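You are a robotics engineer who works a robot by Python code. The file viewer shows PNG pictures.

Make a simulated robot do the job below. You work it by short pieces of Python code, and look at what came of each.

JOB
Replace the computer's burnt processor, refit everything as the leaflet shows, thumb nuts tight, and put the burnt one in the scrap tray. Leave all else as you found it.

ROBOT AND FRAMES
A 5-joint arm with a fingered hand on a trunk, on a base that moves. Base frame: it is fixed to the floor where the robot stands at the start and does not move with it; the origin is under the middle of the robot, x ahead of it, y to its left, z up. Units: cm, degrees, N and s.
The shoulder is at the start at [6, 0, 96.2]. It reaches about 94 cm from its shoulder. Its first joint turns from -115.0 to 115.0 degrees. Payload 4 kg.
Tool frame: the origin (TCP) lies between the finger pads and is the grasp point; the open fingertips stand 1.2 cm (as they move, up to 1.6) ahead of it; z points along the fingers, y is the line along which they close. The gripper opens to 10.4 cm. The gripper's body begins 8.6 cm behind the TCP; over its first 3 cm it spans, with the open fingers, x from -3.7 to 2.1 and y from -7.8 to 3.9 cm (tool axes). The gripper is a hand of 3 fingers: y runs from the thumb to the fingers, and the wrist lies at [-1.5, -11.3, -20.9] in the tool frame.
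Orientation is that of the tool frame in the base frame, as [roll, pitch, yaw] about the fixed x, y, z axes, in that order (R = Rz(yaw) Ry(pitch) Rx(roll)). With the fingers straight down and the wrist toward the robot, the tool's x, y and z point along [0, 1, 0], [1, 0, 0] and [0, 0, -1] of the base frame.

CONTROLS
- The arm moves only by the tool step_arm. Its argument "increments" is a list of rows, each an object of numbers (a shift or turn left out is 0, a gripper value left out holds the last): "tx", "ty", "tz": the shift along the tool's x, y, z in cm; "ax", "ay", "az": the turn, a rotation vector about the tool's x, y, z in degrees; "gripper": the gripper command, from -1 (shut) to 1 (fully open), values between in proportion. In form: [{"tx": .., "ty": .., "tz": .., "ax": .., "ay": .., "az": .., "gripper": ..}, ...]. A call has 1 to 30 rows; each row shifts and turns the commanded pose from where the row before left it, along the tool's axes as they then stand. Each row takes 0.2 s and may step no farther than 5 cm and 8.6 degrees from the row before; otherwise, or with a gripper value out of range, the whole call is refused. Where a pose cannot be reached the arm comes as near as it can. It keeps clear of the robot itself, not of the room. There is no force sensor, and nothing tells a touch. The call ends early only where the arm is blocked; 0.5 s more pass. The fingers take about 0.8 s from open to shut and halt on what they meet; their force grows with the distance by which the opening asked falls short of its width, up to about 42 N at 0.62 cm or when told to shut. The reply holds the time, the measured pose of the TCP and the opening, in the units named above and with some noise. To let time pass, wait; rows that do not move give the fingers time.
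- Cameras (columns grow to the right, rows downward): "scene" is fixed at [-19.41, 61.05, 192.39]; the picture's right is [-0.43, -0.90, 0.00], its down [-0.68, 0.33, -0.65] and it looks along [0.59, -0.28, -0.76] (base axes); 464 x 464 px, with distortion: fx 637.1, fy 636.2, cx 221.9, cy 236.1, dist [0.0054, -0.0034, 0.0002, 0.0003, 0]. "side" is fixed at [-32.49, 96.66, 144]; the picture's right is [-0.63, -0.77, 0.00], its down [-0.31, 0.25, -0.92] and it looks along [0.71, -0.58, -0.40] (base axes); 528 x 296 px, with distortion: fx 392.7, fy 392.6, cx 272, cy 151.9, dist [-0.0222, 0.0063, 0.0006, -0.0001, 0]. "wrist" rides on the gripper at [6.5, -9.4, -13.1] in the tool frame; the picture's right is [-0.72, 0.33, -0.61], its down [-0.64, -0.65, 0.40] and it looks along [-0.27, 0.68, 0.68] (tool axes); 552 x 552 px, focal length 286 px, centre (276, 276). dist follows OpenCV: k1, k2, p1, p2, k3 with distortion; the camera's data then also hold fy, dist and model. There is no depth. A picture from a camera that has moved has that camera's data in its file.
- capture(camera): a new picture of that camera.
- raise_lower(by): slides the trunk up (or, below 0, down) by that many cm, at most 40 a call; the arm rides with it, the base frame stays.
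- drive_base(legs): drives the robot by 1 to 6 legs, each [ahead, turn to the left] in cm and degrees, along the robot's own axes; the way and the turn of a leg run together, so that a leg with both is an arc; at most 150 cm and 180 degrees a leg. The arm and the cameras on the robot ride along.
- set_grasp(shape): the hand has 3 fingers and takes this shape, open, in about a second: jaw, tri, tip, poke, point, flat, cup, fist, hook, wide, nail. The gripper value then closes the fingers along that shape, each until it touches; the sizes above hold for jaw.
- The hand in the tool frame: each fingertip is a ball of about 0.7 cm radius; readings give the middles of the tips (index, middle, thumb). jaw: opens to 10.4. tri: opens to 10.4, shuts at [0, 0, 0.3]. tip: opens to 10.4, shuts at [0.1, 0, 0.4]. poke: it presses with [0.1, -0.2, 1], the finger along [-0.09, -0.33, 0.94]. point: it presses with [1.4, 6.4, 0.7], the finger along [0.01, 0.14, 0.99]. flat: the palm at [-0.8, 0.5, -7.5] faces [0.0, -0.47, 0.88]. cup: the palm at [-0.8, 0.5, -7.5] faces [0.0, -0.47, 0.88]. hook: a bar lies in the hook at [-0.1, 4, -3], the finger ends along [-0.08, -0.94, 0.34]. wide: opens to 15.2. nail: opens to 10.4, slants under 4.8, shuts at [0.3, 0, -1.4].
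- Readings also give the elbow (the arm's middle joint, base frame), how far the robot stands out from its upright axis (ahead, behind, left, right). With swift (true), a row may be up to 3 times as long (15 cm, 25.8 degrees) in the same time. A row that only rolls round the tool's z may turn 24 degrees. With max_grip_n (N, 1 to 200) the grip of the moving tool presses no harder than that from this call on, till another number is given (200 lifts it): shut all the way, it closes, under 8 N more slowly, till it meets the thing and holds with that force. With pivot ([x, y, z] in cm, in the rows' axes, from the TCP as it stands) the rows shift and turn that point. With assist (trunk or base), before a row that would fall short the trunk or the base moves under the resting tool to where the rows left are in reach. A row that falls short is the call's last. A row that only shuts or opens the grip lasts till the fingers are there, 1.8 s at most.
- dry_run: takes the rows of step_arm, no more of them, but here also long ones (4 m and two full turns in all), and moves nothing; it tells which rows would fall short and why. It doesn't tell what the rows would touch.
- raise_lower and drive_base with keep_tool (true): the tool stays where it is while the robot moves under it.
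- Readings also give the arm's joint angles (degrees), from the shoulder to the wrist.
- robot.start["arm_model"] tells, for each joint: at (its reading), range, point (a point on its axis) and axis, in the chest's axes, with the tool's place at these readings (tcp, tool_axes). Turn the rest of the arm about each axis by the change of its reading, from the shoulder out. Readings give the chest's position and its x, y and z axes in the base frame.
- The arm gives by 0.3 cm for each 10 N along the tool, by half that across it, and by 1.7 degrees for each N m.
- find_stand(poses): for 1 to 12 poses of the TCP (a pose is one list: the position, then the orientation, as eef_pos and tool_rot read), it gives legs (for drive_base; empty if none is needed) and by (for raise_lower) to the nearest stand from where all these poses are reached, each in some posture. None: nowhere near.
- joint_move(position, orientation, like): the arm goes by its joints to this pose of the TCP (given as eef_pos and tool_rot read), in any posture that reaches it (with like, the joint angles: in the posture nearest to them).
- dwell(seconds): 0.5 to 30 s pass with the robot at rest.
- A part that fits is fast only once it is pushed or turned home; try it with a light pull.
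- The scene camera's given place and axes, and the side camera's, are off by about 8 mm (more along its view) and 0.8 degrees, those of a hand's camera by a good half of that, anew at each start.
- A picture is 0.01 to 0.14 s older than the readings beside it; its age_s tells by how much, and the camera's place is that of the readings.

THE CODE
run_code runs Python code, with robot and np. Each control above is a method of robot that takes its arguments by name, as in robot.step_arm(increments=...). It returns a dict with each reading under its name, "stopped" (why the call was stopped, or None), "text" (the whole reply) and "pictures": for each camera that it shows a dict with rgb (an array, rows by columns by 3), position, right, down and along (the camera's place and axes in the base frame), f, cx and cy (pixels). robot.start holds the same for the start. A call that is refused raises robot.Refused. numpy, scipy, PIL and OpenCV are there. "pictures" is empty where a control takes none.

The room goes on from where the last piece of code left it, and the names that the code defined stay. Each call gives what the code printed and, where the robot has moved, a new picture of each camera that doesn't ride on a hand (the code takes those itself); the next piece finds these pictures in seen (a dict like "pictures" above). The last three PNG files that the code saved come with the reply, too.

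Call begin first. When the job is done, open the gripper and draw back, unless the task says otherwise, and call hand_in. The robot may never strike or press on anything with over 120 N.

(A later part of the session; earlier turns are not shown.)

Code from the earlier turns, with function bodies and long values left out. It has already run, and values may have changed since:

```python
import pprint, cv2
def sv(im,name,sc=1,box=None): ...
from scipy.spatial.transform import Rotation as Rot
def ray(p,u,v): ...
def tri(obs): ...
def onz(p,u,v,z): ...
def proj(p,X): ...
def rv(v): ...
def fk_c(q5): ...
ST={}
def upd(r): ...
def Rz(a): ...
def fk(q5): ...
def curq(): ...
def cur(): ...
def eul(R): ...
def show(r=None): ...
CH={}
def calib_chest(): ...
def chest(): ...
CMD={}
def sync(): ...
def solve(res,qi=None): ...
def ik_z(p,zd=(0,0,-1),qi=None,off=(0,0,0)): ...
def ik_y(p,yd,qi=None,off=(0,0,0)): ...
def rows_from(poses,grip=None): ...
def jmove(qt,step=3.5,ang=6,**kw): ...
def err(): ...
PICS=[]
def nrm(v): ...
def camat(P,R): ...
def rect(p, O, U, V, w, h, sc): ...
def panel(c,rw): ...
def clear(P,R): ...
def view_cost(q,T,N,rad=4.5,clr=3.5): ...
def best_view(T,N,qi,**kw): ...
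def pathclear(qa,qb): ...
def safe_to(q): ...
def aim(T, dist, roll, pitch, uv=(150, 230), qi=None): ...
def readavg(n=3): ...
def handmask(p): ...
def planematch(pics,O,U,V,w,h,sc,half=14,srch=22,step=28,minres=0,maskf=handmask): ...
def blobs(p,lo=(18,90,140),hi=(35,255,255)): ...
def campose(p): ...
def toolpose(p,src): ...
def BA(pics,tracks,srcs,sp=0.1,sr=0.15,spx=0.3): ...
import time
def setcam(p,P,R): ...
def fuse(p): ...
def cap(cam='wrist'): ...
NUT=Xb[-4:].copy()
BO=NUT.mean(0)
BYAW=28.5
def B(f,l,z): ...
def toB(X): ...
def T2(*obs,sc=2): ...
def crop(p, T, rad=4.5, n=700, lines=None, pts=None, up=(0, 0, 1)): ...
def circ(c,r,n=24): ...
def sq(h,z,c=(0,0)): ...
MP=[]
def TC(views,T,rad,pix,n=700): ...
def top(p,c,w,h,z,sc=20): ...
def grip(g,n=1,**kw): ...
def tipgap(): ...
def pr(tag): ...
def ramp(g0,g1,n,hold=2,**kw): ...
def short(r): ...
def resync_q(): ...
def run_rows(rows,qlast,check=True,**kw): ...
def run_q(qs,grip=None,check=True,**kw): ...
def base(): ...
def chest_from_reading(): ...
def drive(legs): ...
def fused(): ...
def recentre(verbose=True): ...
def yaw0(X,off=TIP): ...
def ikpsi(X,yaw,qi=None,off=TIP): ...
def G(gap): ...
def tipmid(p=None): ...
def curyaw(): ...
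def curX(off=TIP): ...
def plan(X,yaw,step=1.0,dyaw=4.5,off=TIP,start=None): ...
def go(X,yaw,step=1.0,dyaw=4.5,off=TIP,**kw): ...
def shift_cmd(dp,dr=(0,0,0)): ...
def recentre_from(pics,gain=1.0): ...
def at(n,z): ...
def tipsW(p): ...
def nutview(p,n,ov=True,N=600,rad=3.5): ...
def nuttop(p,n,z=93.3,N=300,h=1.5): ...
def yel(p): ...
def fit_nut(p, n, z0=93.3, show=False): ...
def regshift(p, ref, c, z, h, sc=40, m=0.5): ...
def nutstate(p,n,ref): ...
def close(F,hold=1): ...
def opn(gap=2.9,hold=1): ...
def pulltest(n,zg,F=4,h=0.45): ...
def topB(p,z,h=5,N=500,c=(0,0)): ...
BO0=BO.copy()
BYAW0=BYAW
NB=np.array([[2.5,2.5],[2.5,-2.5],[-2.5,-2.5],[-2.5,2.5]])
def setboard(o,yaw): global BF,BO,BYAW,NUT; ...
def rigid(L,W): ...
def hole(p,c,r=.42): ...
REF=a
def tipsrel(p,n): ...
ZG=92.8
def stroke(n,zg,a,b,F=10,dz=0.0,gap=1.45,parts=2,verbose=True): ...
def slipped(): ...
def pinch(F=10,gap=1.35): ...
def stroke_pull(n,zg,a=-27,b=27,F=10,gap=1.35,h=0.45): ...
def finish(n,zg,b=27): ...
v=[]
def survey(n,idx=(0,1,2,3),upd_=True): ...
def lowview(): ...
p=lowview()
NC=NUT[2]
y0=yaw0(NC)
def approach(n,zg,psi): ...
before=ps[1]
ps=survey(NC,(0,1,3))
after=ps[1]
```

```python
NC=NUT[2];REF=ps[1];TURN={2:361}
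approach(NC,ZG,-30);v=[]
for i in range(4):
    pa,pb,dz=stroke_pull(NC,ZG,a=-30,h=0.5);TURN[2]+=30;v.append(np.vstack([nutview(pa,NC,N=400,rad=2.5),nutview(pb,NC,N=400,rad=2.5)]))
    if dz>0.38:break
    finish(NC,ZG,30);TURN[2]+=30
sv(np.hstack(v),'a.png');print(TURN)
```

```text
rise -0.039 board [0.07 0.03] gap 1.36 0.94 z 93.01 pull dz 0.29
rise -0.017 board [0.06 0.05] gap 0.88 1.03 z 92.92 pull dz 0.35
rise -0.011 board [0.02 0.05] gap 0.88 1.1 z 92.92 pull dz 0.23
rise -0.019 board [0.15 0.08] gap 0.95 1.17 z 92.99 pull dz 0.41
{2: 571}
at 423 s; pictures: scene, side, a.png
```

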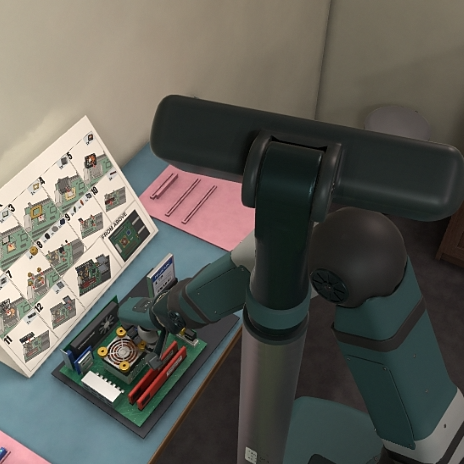

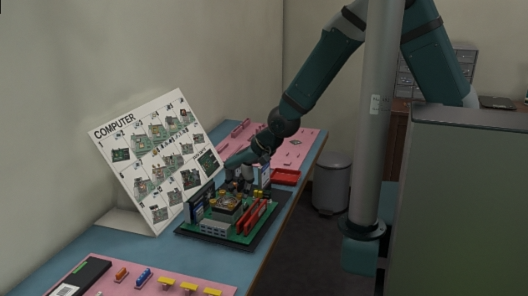

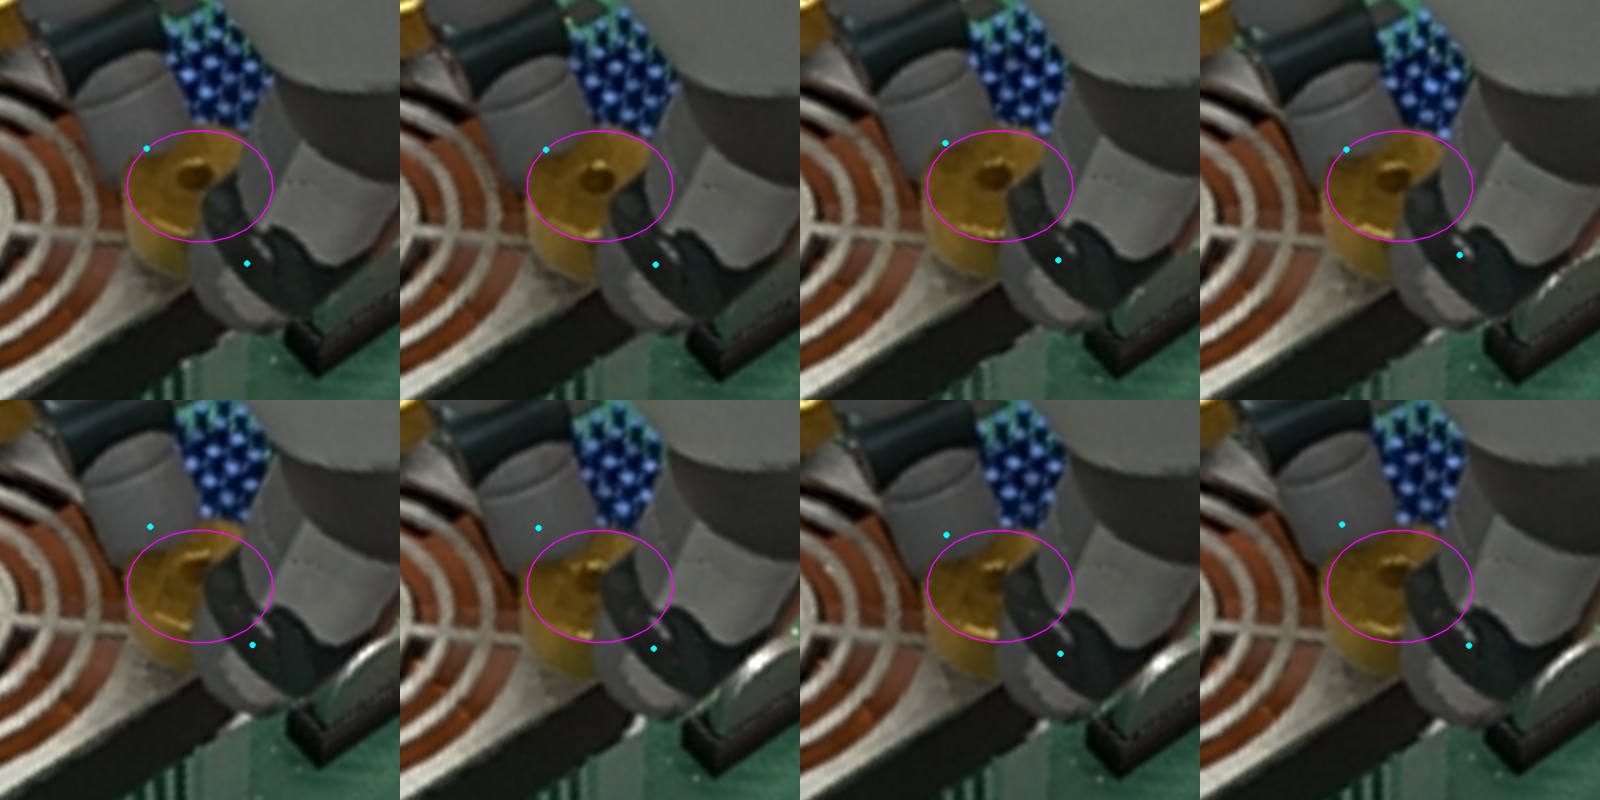

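```python
def nutlift(pa,pb,n):
    # upward shift of the nut against the grille between two pictures
    d,_=regshift(pb,pa,BO,91.85,1.5)
    out=[]
    for p,dd in((pa,0*d),(pb,d)):
        im=crop(p,at(n,93)+dd,1.6,160).astype(np.float32);Y=0.5*(im[...,0]+im[...,1])-im[...,2]
        m=(Y>28)&(im[...,1]>.62*im[...,0]);cols=range(45,75)
        out.append(np.median([np.nonzero(m[:,x])[0].max() if m[:,x].any() else np.nan for x in cols]))
    v=n-pa['position'];return round(float((out[0]-out[1])/50/(np.hypot(*v[:2])/np.linalg.norm(v))),2)
print(nutlift(pa,pb,NC))
finish(NC,ZG,30);TURN[2]+=30
def stroke(n,zg,a,b,F=10,gap=1.35):
    y0=yaw0(n);go(at(n,zg),y0+a,dyaw=5.5);pinch(F,gap)
    if slipped(): pr('SLIP at close');raise RuntimeError('slip')
    g=tipgap();go(at(n,zg),y0+b)
    if slipped(): pr('SLIP in stroke');raise RuntimeError('slip')
    print(f'[{g} {tipgap()}]',end=' ');opn(2.7)
v=[];free=False
for i in range(3):
    stroke(NC,ZG,-30,30);TURN[2]+=60
    pa,pb,dz=stroke_pull(NC,ZG,a=-30,h=0.5);TURN[2]+=30;v.append(np.vstack([nutview(pa,NC,N=400,rad=2.5),nutview(pb,NC,N=400,rad=2.5)]))
    L=nutlift(pa,pb,NC);print('lift',L,TURN)
    if L>0.25:free=True;break
    finish(NC,ZG,30);TURN[2]+=30
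sv(np.hstack(v),'a.png');print(TURN)
```

```text
-0.02
[1.35 0.9] rise 0.032 board [0.07 0.02] gap 0.9 0.89 z 92.93 pull dz 0.32
lift 0.0 {2: 691}
[1.15 1.41] rise -0.138 board [0.27 0.03] gap 1.46 0.69 z 92.98 pull dz 0.33
lift 0.02 {2: 811}
[1.25 1.33] rise 0.03 board [0.23 0.06] gap 0.93 1.14 z 92.97 pull dz 0.41
lift 0.02 {2: 931}
{2: 961}
at 499 s; pictures: scene, side, a.png
```

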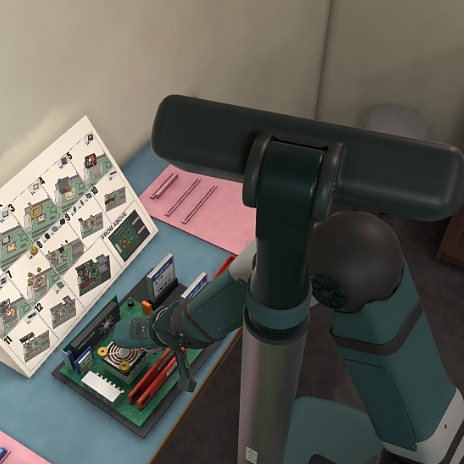

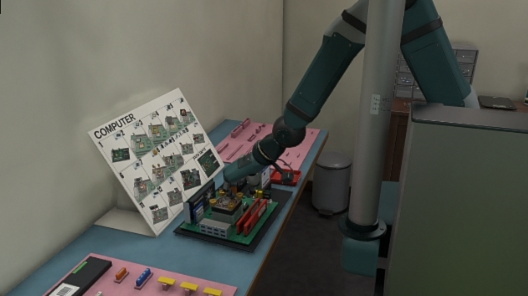

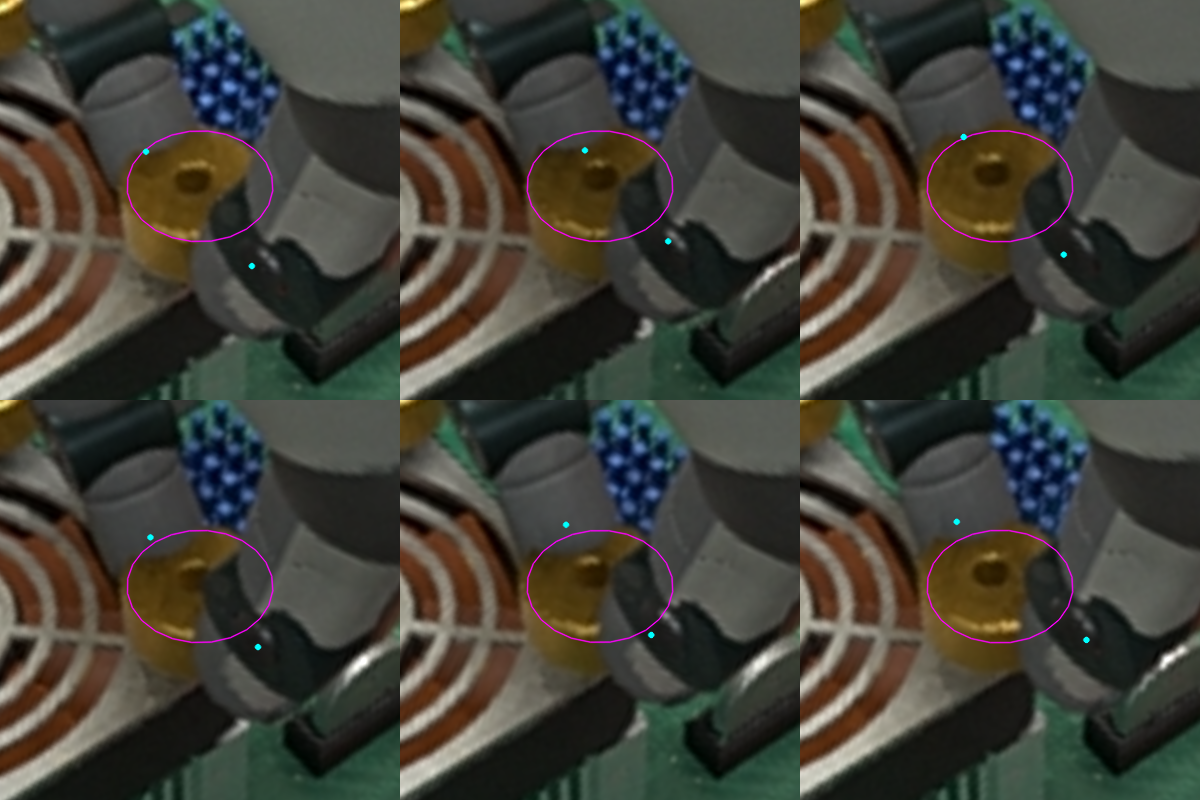

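```python
ps=survey(NC,(0,1,3));p=lowview();recentre_from(ps+[p],0)
def nutheights(p):
    out=[]
    for n in NUT:
        c=hole(p,n,.5);v=c-p['position'];hd=np.hypot(v[0],v[1]);out.append(((c-n)[:2]@v[:2]/hd)*(-v[2])/hd)
    return np.array(out)
print(nutheights(p))
sv(crop(p,B(0,0,92.5),4.5,1000,lines=[circ(n,.9) for n in NUT]),'a.png');sv(topB(ps[1],93.3,4.5,900),'b.png')
```

```text
board shift [0.03 0.05] -0.02 [np.float64(0.01), np.float64(0.01)]
shift [ 0.09 -0.29  0.07] [ 0.03  0.09 -0.32]
[0.04 0.05 0.2  0.02]
at 509 s; pictures: scene, side, a.png, b.png
```

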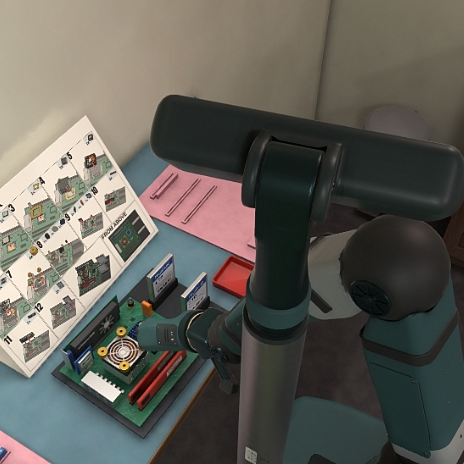

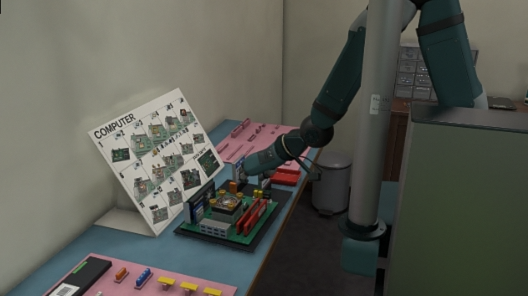

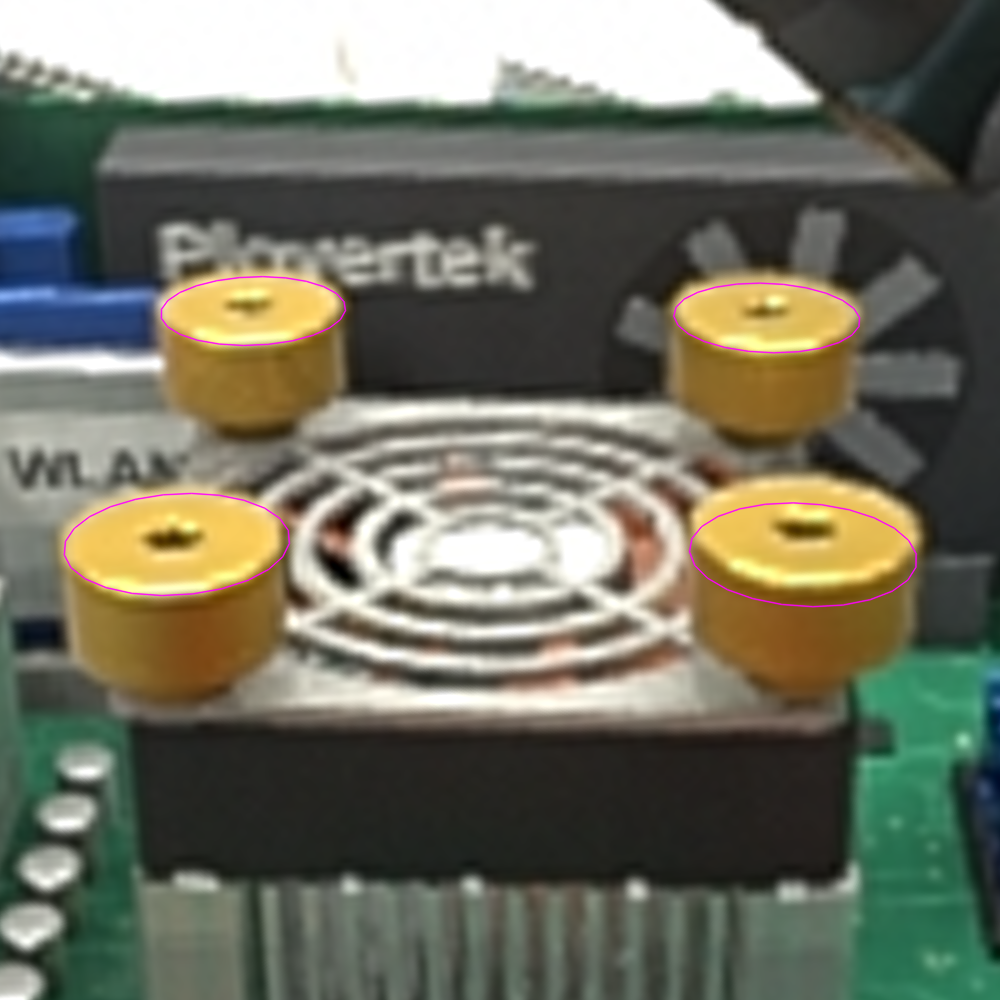

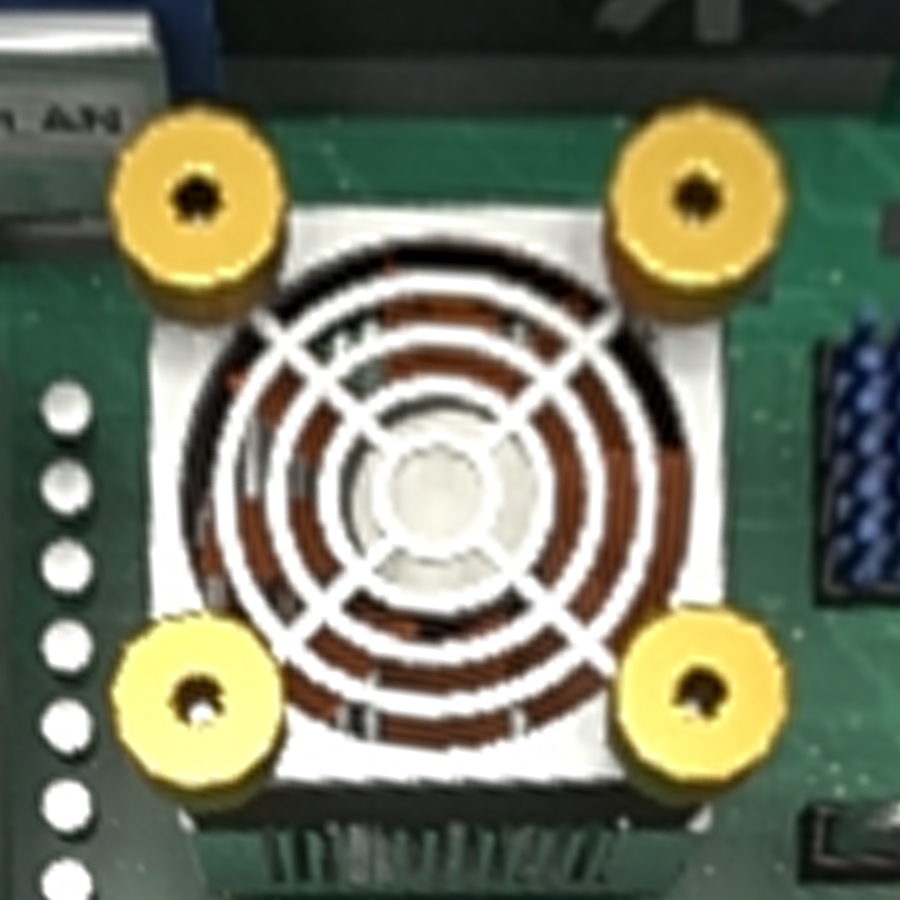

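```python
recentre_from(ps+[p],1)
def trim(gain=0.5):
    p=cap();dp=p['tool'][0]-CMD['p'];dr=np.degrees(Rot.from_matrix(p['tool'][1]@CMD['R'].T).as_rotvec())
    if np.linalg.norm(dp)>0.6: print('big offset',dp);raise RuntimeError('offset')
    shift_cmd(dp*gain,dr*gain);return p,dp
def stroke(n,zg,a,b,F=10,gap=1.35,pull=0):
    y0=yaw0(n);go(at(n,zg),y0+a,dyaw=6);p,dp=trim(0.5);go(at(n,zg),y0+a);pinch(F,gap)
    if slipped(): pr('SLIP at close');raise RuntimeError('slip')
    g=tipgap();L=None
    if pull:
        go(at(n,zg),y0);pa=cap();go(at(n,zg+pull),y0,step=.2);pb=cap();L=nutlift(pa,pb,n);stroke.pics=(pa,pb)
        if L>0.22: print('FREE',L);return True
        go(at(n,zg),y0,step=.25)
    go(at(n,zg),y0+b)
    if slipped(): pr('SLIP in stroke');raise RuntimeError('slip')
    print(f'[{dp} {g} {tipgap()} {L}]');opn(2.7);return False
NC=NUT[2]
def zgof(turn): return 92.78+turn/360*0.062
approach(NC,zgof(TURN[2]),-33)
for i in range(10):
    free=stroke(NC,zgof(TURN[2]),-33,33,pull=0.5 if i%2 else 0)
    TURN[2]+=33 if free else 66
    if free:break
print(TURN)
sv(np.hstack([nutview(p,NC,N=500,rad=2.5) for p in stroke.pics]),'a.png')
```

```text
shift [ 0.09 -0.29  0.07] [ 0.03  0.09 -0.32]
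[[ 0.05  0.07 -0.03] 1.35 0.83 None]
[[0.03 0.   0.05] 1.22 0.92 0.03]
[[-0.02 -0.08  0.07] 1.38 1.29 None]
[[-0.03 -0.02  0.01] 1.36 1.18 -0.03]
[[-0.12 -0.04  0.02] 1.39 1.27 None]
[[ 0.04  0.04 -0.01] 1.47 1.45 -0.05]
[[ 0.02 -0.09  0.1 ] 1.43 1.33 None]
[[0.   0.07 0.04] 1.21 1.28 0.0]
[[ 0.09 -0.01  0.1 ] 1.26 1.37 None]
[[-0.02 -0.11 -0.1 ] 1.28 1.21 -0.02]
{2: 1621}
at 635 s; pictures: scene, side, a.png
```

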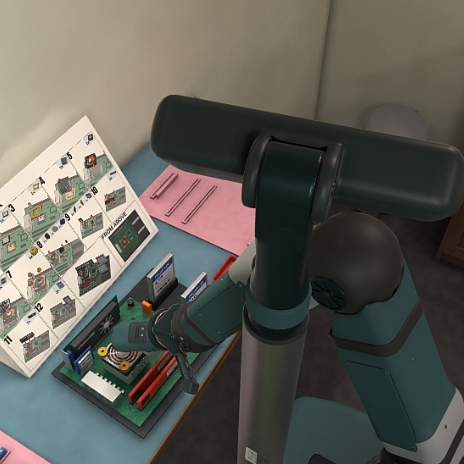

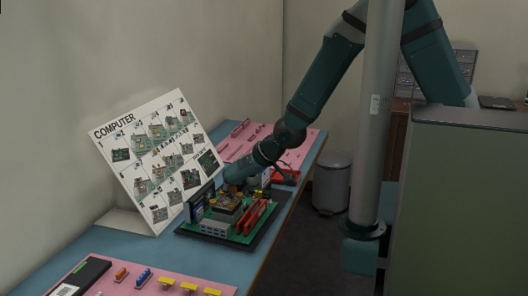

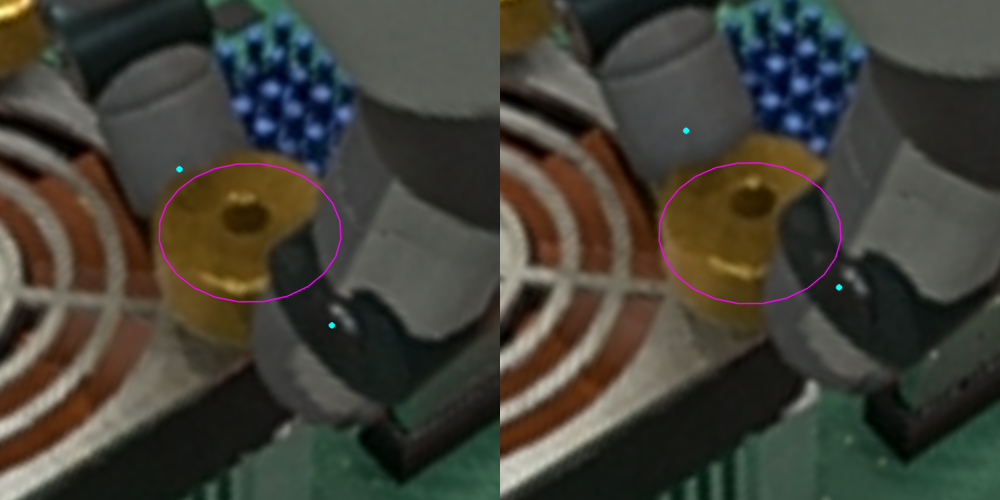

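```python
ps=survey(NC,(0,1,3));p=lowview();print(nutheights(p))
sv(crop(p,B(0,0,92.5),4.5,1000,lines=[circ(n,.9) for n in NUT]),'a.png')
```

```text
board shift [0.01 0.06] -0.13 [np.float64(0.02), np.float64(0.01)]
[-0.06 -0.04  0.2  -0.09]
at 645 s; pictures: scene, side, a.png
```

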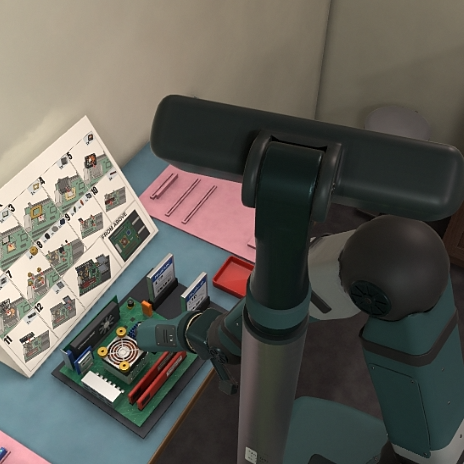

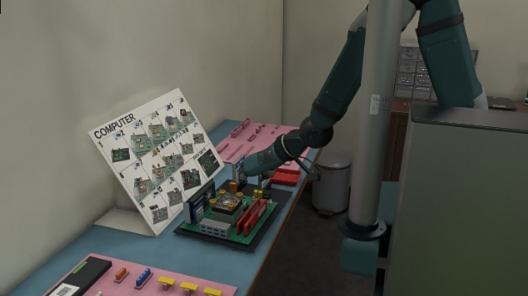

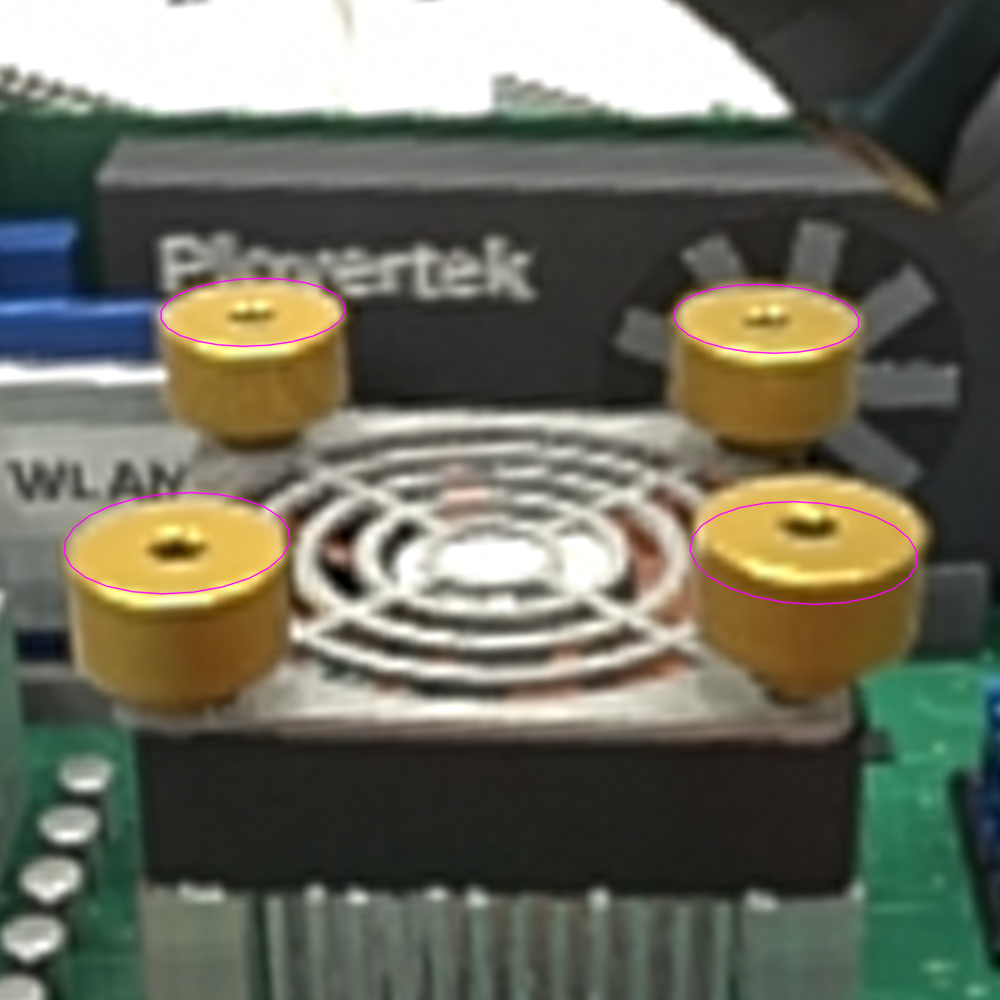

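```python
def ymask(im):
    im=im.astype(np.float32);Y=0.5*(im[...,0]+im[...,1])-im[...,2];return (Y>28)&(im[...,1]>.55*im[...,0])
def nutlift2(pa,pb,n):
    d,mx=regshift(pb,pa,BO,91.85,1.3,m=.8)
    out=[]
    for p,dd in((pa,0*d),(pb,d)):
        im=crop(p,at(n,93.2)+dd,1.6,160);m=cv2.morphologyEx(ymask(im).astype(np.uint8),cv2.MORPH_OPEN,np.ones((5,5)))>0
        out.append(np.array([np.nonzero(m[:,x])[0].max() if m[:,x].any() else np.nan for x in range(45,85)]))
    v=n-pa['position'];return round(float(np.nanmedian(out[0]-out[1])/50/(np.hypot(*v[:2])/np.linalg.norm(v))),2)
def stroke(n,zg,a,b,F=10,gap=1.35,pull=0):
    y0=yaw0(n);go(at(n,zg),y0+a,dyaw=6,check=False);p,dp=trim(0.5)
    run_q(plan(at(n,zg),y0+a)*2,grip=G(2.1),check=False,max_grip_n=F)
    upd(robot.step_arm(increments=[{'gripper':G(gap)},{},{}]))
    for i in range(4):
        if tipgap()>gap-.4:break
        upd(robot.dwell(seconds=.5))
    if slipped(): pr('SLIP at close');raise RuntimeError('slip')
    g=tipgap();L=None
    go(at(n,zg),y0+b,dyaw=5.5,check=False)
    if slipped(): pr('SLIP in stroke');raise RuntimeError('slip')
    g2=tipgap()
    if pull:
        pa=cap();go(at(n,zg+pull),y0+b,step=.25,check=False);pb=cap();L=nutlift2(pa,pb,n);stroke.pics=(pa,pb)
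        if not L<0.18: print('FREE?',L);return True
    print(f'[{dp} {g} {g2} {L}]');opn(2.7);return False
NC=NUT[2];t=time.time()
approach(NC,zgof(TURN[2]),-33)
for i in range(10):
    free=stroke(NC,zgof(TURN[2]),-33,33,pull=0.4)
    TURN[2]+=66
    if free:break
print(TURN,time.time()-t)
sv(np.hstack([nutview(p,NC,N=500,rad=2.5) for p in stroke.pics]),'a.png')
```

```text
[[ 0.11 -0.1   0.16] 1.49 1.37 0.09]
FREE? 0.21
{2: 1753} 34.79066276550293
at 667 s; pictures: scene, side, a.png
```

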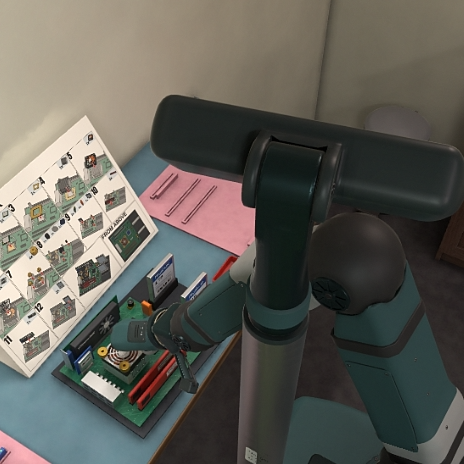

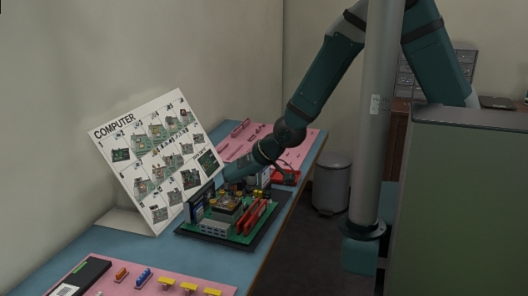

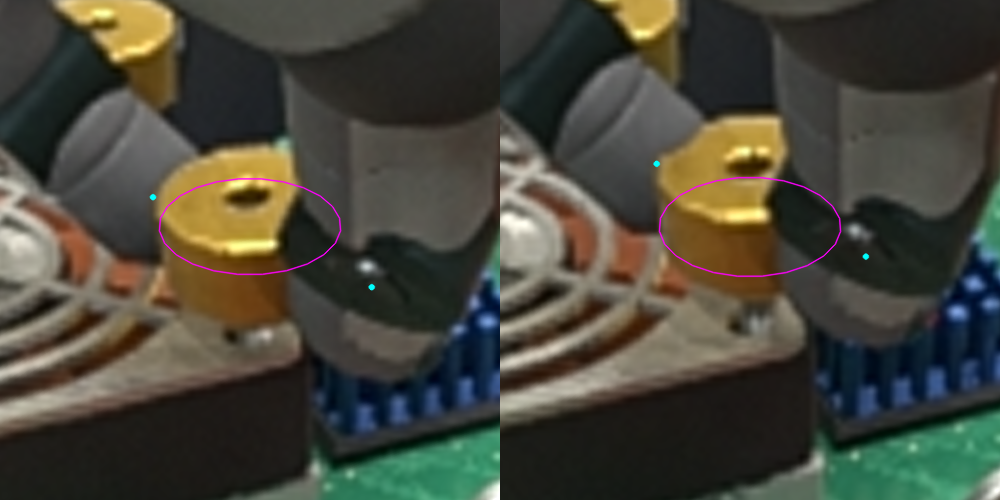

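```python
pr('');v=[]
for h in(0.5,0.8):
    go(curX()+[0,0,h],curyaw(),step=.25);p=cap();pr(h);print(tipmid(p)-curX());v.append(crop(p,at(NC,93.3),2.5,500,pts=tipsW(p)[::2]))
    if abs((tipmid(p)-curX())[2])>.3:break
sv(np.hstack(v),'a.png')
```

```text
1.25 1.3 [-0.02, 1.27, 0.37] [0.02, -1.43, 0.29] 667.0
0.5 1.05 1.3 [-0.02, 1.27, 0.37] [0.02, -1.43, 0.29] 667.7
[ 0.   -0.04  0.  ]
0.8 1.05 1.3 [-0.02, 1.27, 0.37] [0.02, -1.43, 0.29] 668.9
[ 0.01 -0.11  0.09]
at 669 s; pictures: scene, side, a.png
```

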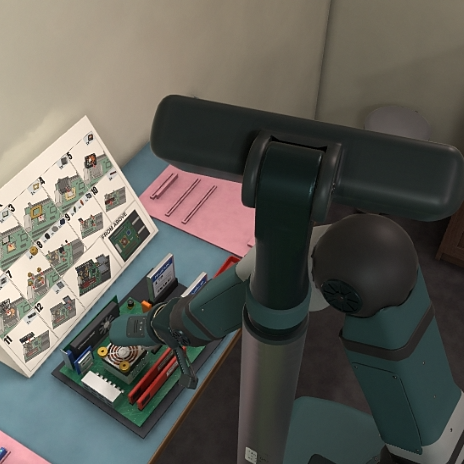

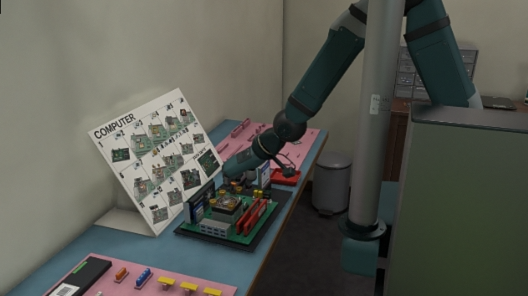

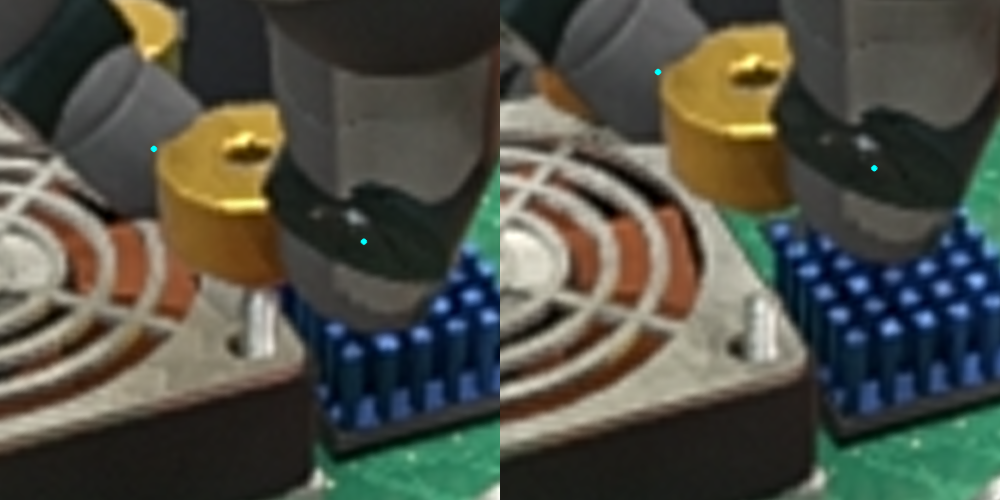

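```python
def B0(f,l,z): return BO0+Rz(BYAW0)@np.array([f,l,z],float)
def toB0(X): return (np.array(X)-BO0)@Rz(BYAW0)
def fromtop(p,x,y,z=85.9): return (p,*proj(p,B0(10-(y%520+.5)/20,-20-(x+.5)/20,z)))
for k,o in {'mat FL':[fromtop(MP[2],294,367),fromtop(MP[3],292,891)],'mat FR':[fromtop(MP[2],1101,303),fromtop(MP[3],1101,823),fromtop(MP[1],1103,821)],
 'pad TR':[fromtop(MP[2],402,242),fromtop(MP[3],404,760)],'pad BR':[fromtop(MP[2],405,288),fromtop(MP[3],408,807)],
 'rail':[fromtop(MP[0],525,216),fromtop(MP[1],524,735),fromtop(MP[2],525,216),fromtop(MP[3],528,736)]}.items():
    X,e=tri(o);print(k,toB0(X),np.round(e,2))
def held_nut_top(p,guess=.45):
    # height of the nut's top hole above the tip middle, taking it to be on the vertical through the tips
    m=tipmid(p);c=hole(p,m+[0,0,guess],.45);v=c-p['position'];hd=np.hypot(*v[:2]);u=v[:2]/hd
    return guess+((c-m)[:2]@u)*(-v[2])/hd,(c-m)[:2]@[-u[1],u[0]]
print(held_nut_top(PICS[-1]))
def psi_now(): return curyaw()-yaw0(curX())
def carry(X,psi,zsafe=103,step=2.5):
    # up, across in polar steps, down to X; psi is kept relative to the arm's plane
    X0=curX();p0=psi_now();sh=(CH['c']+CH['C']@[6,0,0]);qs=[];qi=CMD['q']
    def pol(Y): d=Y-sh;return np.array([np.hypot(d[0],d[1]),np.arctan2(d[1],d[0]),Y[2]])
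    def car(a): return np.array([sh[0]+a[0]*np.cos(a[1]),sh[1]+a[0]*np.sin(a[1]),a[2]])
    zs=max(zsafe,X0[2],X[2]);W=[(pol(X0),p0),(pol(at(X0,zs)),p0),(pol(at(X,zs)),psi),(pol(np.array(X,float)),psi)]
    for (a,pa),(b,pb) in zip(W,W[1:]):
        n=int(np.ceil(max(np.linalg.norm(car(a)-car(b))/step,abs(pa-pb)/4)-1e-6))
        for k in range(1,n+1):
            Y=car(a+(b-a)*k/n);qi=ikpsi(Y,yaw0(Y)+pa+(pb-pa)*k/n,qi);qs.append(qi)
    if qs: run_q(qs)
NSPOT={2:B0(4,-47,0),3:B0(4,-43.5,0),0:B0(4,-40,0),1:B0(4,-36.5,0)}
carry(at(NSPOT[2],89.5),33);p=cap();pr('');print(tipmid(p)-curX(),held_nut_top(p))
sv(p['rgb'],'a.png',2)
```

```text
mat FL [ -8.32 -34.72  85.4 ] [0.03 0.03]
mat FR [ -5.09 -75.33  85.75] [0.05 0.01 0.05]
pad TR [ -2.24 -40.09  86.2 ] [0. 0.]
pad BR [ -4.54 -40.26  86.21] [0.04 0.04]
rail [ -0.87 -46.27  86.03] [0.03 0.07 0.04 0.08]
(np.float64(0.16728625905423777), np.float64(-0.3752618686526618))
 1.05 1.3 [-0.02, 1.27, 0.37] [0.02, -1.43, 0.29] 675.2
[0.1  0.11 0.11] (np.float64(0.30161442992981913), np.float64(-0.26328309245841897))
at 675 s; pictures: scene, side, a.png
```

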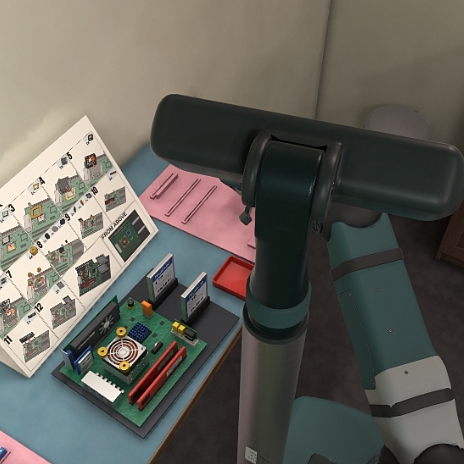

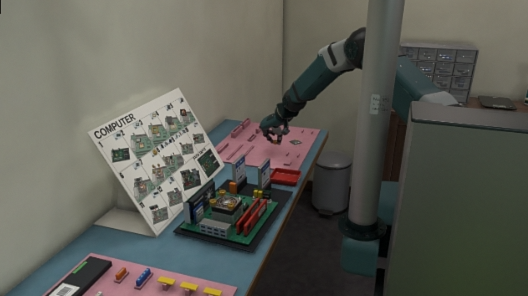

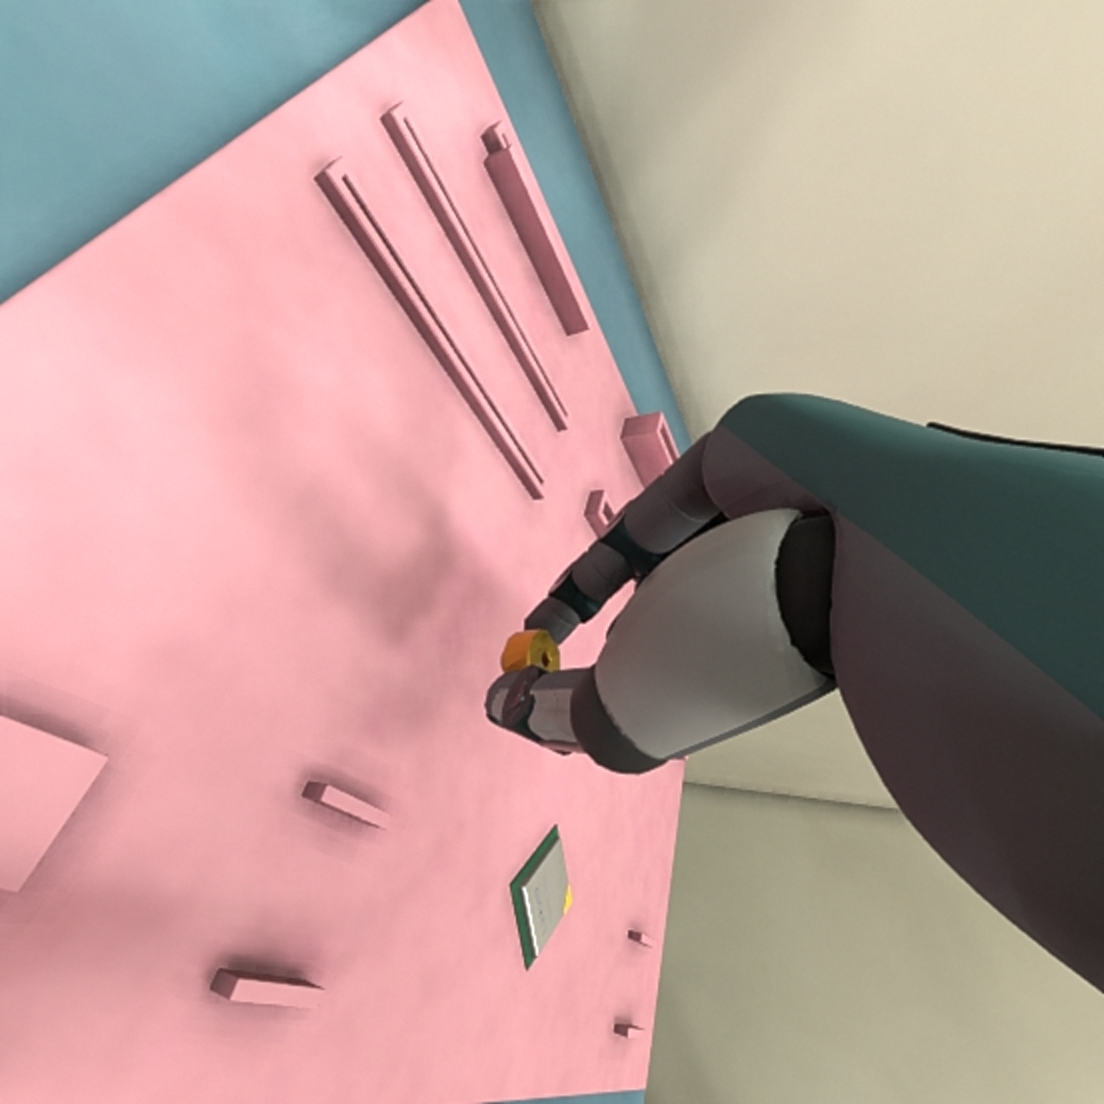

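```python
def putnut(X,z=86.35):
    trim(.7);go(at(X,87.2),curyaw(),step=.8);a=cap();go(at(X,z),curyaw(),step=.25);b=cap();print('z',tipmid(b)[2].round(2),tipmid(b)-curX())
    upd(robot.step_arm(increments=[{'gripper':G(2.0)},{'gripper':G(2.4)},{'gripper':G(2.9)},{}]));c=cap()
    go(at(X,89.5),curyaw(),step=.7);d=cap()
    return np.hstack([crop(p,at(X,86.5),2.5,400) for p in(a,b,c,d)])
sv(putnut(NSPOT[2]),'a.png')
```

```text
z 86.57 [0.02 0.04 0.22]
at 681 s; pictures: scene, side, a.png
```

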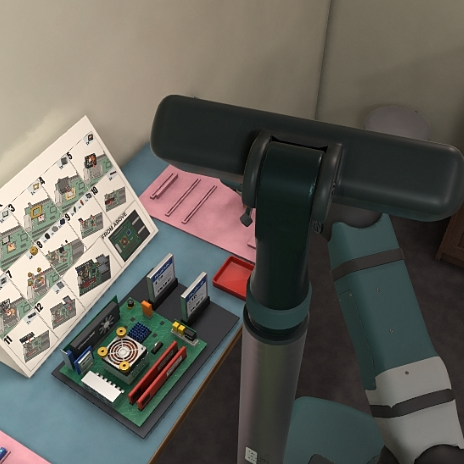

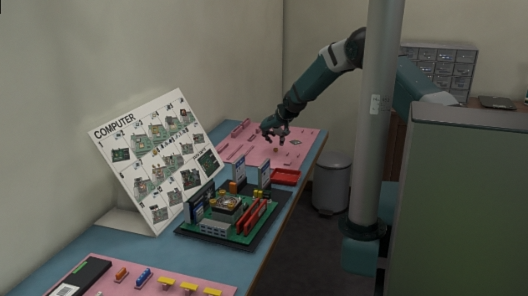

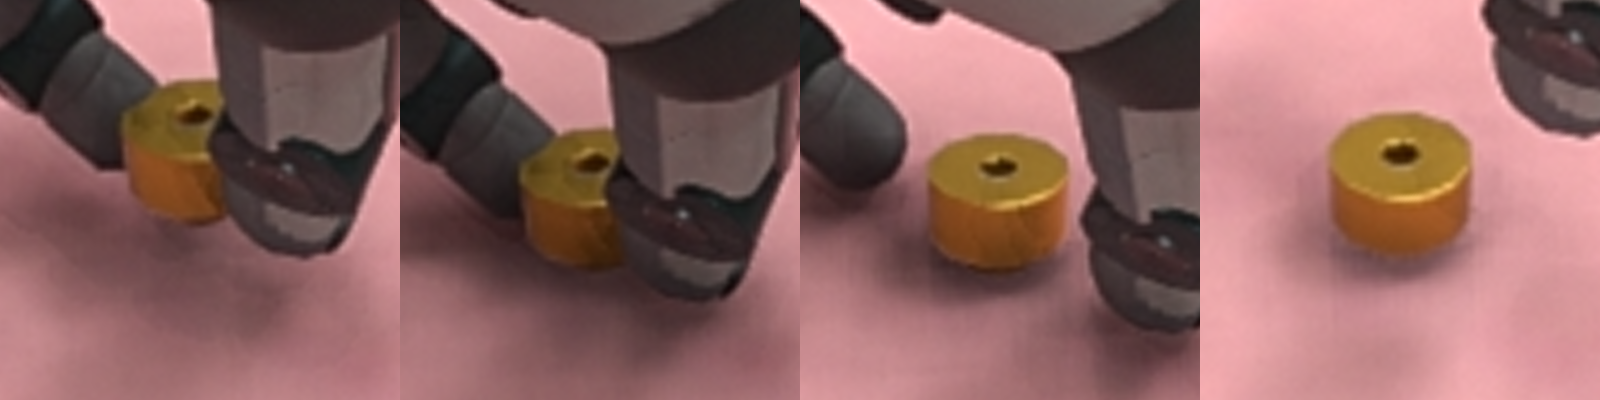

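```python
TURN.update({0:0,1:0,3:0});ON=[0,1,3]
carry(B(-2.5,-5,100),0);trim(.7);ps=survey(NUT[3],ON)
def unscrew(i,nmax):
    n=NUT[i]
    for k in range(nmax):
        first=TURN[i]<60
        free=stroke(n,zgof(TURN[i]),-33,33,F=15 if first else 10,gap=1.2 if first else 1.35,pull=0.4 if TURN[i]>=1320 else 0)
        TURN[i]+=66
        if free:return True
    return False
approach(NUT[3],zgof(0),-33);unscrew(3,8)
ps=survey(NUT[3],(0,1));p=lowview();print(nutheights(p),TURN)
sv(crop(p,B(0,0,92.5),4.5,1000,lines=[circ(n,.9) for n in NUT]),'a.png')
```

```text
board shift [-0.02 -0.05] 0.21 [np.float64(0.01), np.float64(0.01)]
[[ 0.12 -0.03  0.14] 0.82 0.44 None]
[[ 0.16 -0.03  0.16] 1.2 1.54 None]
[[-0.09 -0.16  0.11] 0.73 1.31 None]
[[-0.04 -0.03  0.1 ] 1.36 1.37 None]
[[ 0.03 -0.05  0.1 ] 1.06 1.41 None]
[[0.03 0.01 0.1 ] 0.96 0.44 None]
[[ 0.   -0.05  0.03] 0.7 1.53 None]
[[-0.15 -0.01  0.06] 1.28 1.41 None]
board shift [0.07 0.01] -0.21 [np.float64(0.02), np.float64(0.0)]
[-0.1  -0.09  0.2   0.03] {2: 1753, 0: 0, 1: 0, 3: 528}
at 797 s; pictures: scene, side, a.png
```

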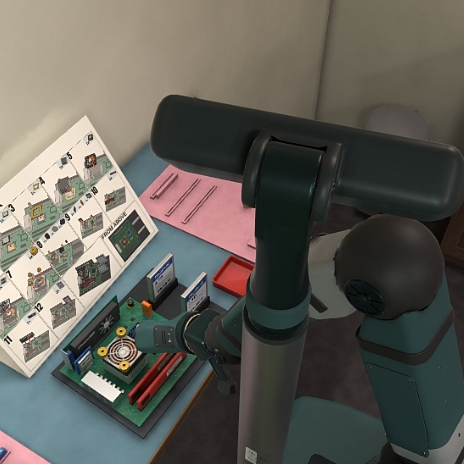

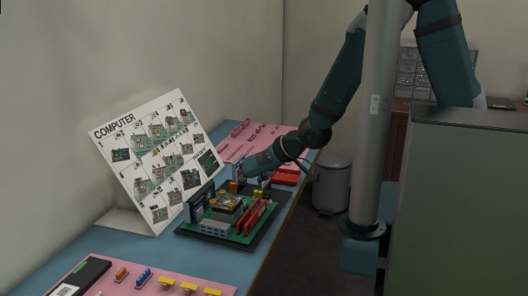

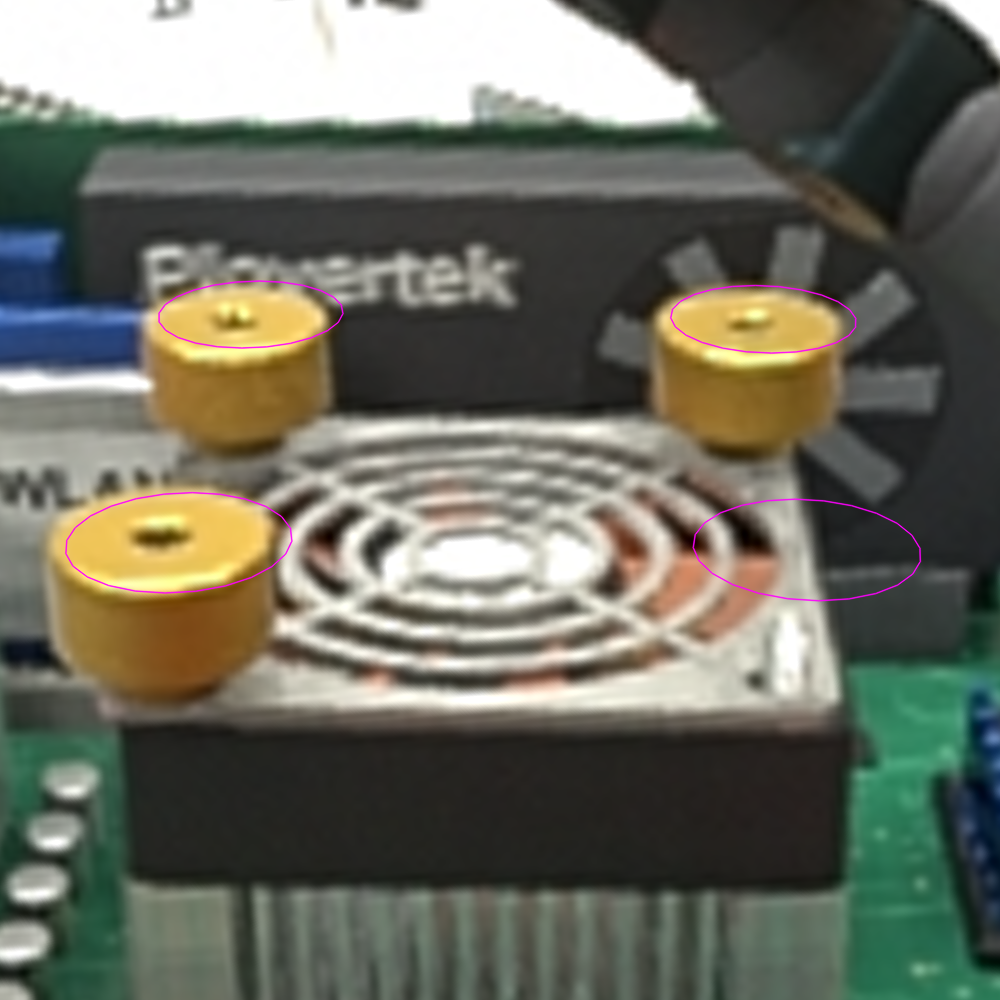

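```python
def unscrew(i,nmax):
    n=NUT[i]
    for k in range(nmax):
        first=TURN[i]<60
        free=stroke(n,zgof(TURN[i]),-33,33,F=12 if first else 6,gap=1.3 if first else 1.45,pull=0.4 if TURN[i]>=1320 else 0)
        TURN[i]+=66
        if free:return True
    return False
t=time.time()
approach(NUT[3],zgof(TURN[3]),-33);free=unscrew(3,18);print(free,TURN,time.time()-t)
sv(np.hstack([nutview(p,NUT[3],N=500,rad=2.5) for p in stroke.pics]),'a.png')
```

```text
[[0.03 0.16 0.03] 1.26 1.02 None]
[[-0.06 -0.01  0.01] 1.13 1.28 None]
[[ 0.02 -0.03  0.05] 1.3 0.82 None]
[[-0.11  0.04  0.04] 1.09 0.84 None]
[[0.04 0.03 0.05] 1.16 0.93 None]
[[-0.09 -0.08  0.05] 1.44 1.57 None]
[[ 0.08  0.05 -0.03] 1.12 0.91 None]
[[-0.07  0.06  0.07] 1.15 0.95 None]
[[ 0.03 -0.07  0.01] 1.2 1.25 None]
[[-0.1   0.06  0.01] 0.93 1.48 None]
[[-0.15  0.01 -0.02] 1.32 1.6 None]
[[-0.05  0.06 -0.  ] 1.41 1.04 None]
[[-0.15  0.06 -0.01] 0.76 1.0 -0.05]
[[ 0.09 -0.    0.01] 1.09 0.85 0.14]
[[ 0.04  0.02 -0.03] 1.26 1.55 -0.28]
[[-0.06 -0.02 -0.01] 0.77 0.81 -0.05]
[[-0.04  0.08 -0.03] 1.32 0.87 -0.02]
[[-0.08  0.09  0.02] 1.44 1.09 -0.35]
False {2: 1753, 0: 0, 1: 0, 3: 1716} 737.350893497467
at 988 s; pictures: scene, side, a.png
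```

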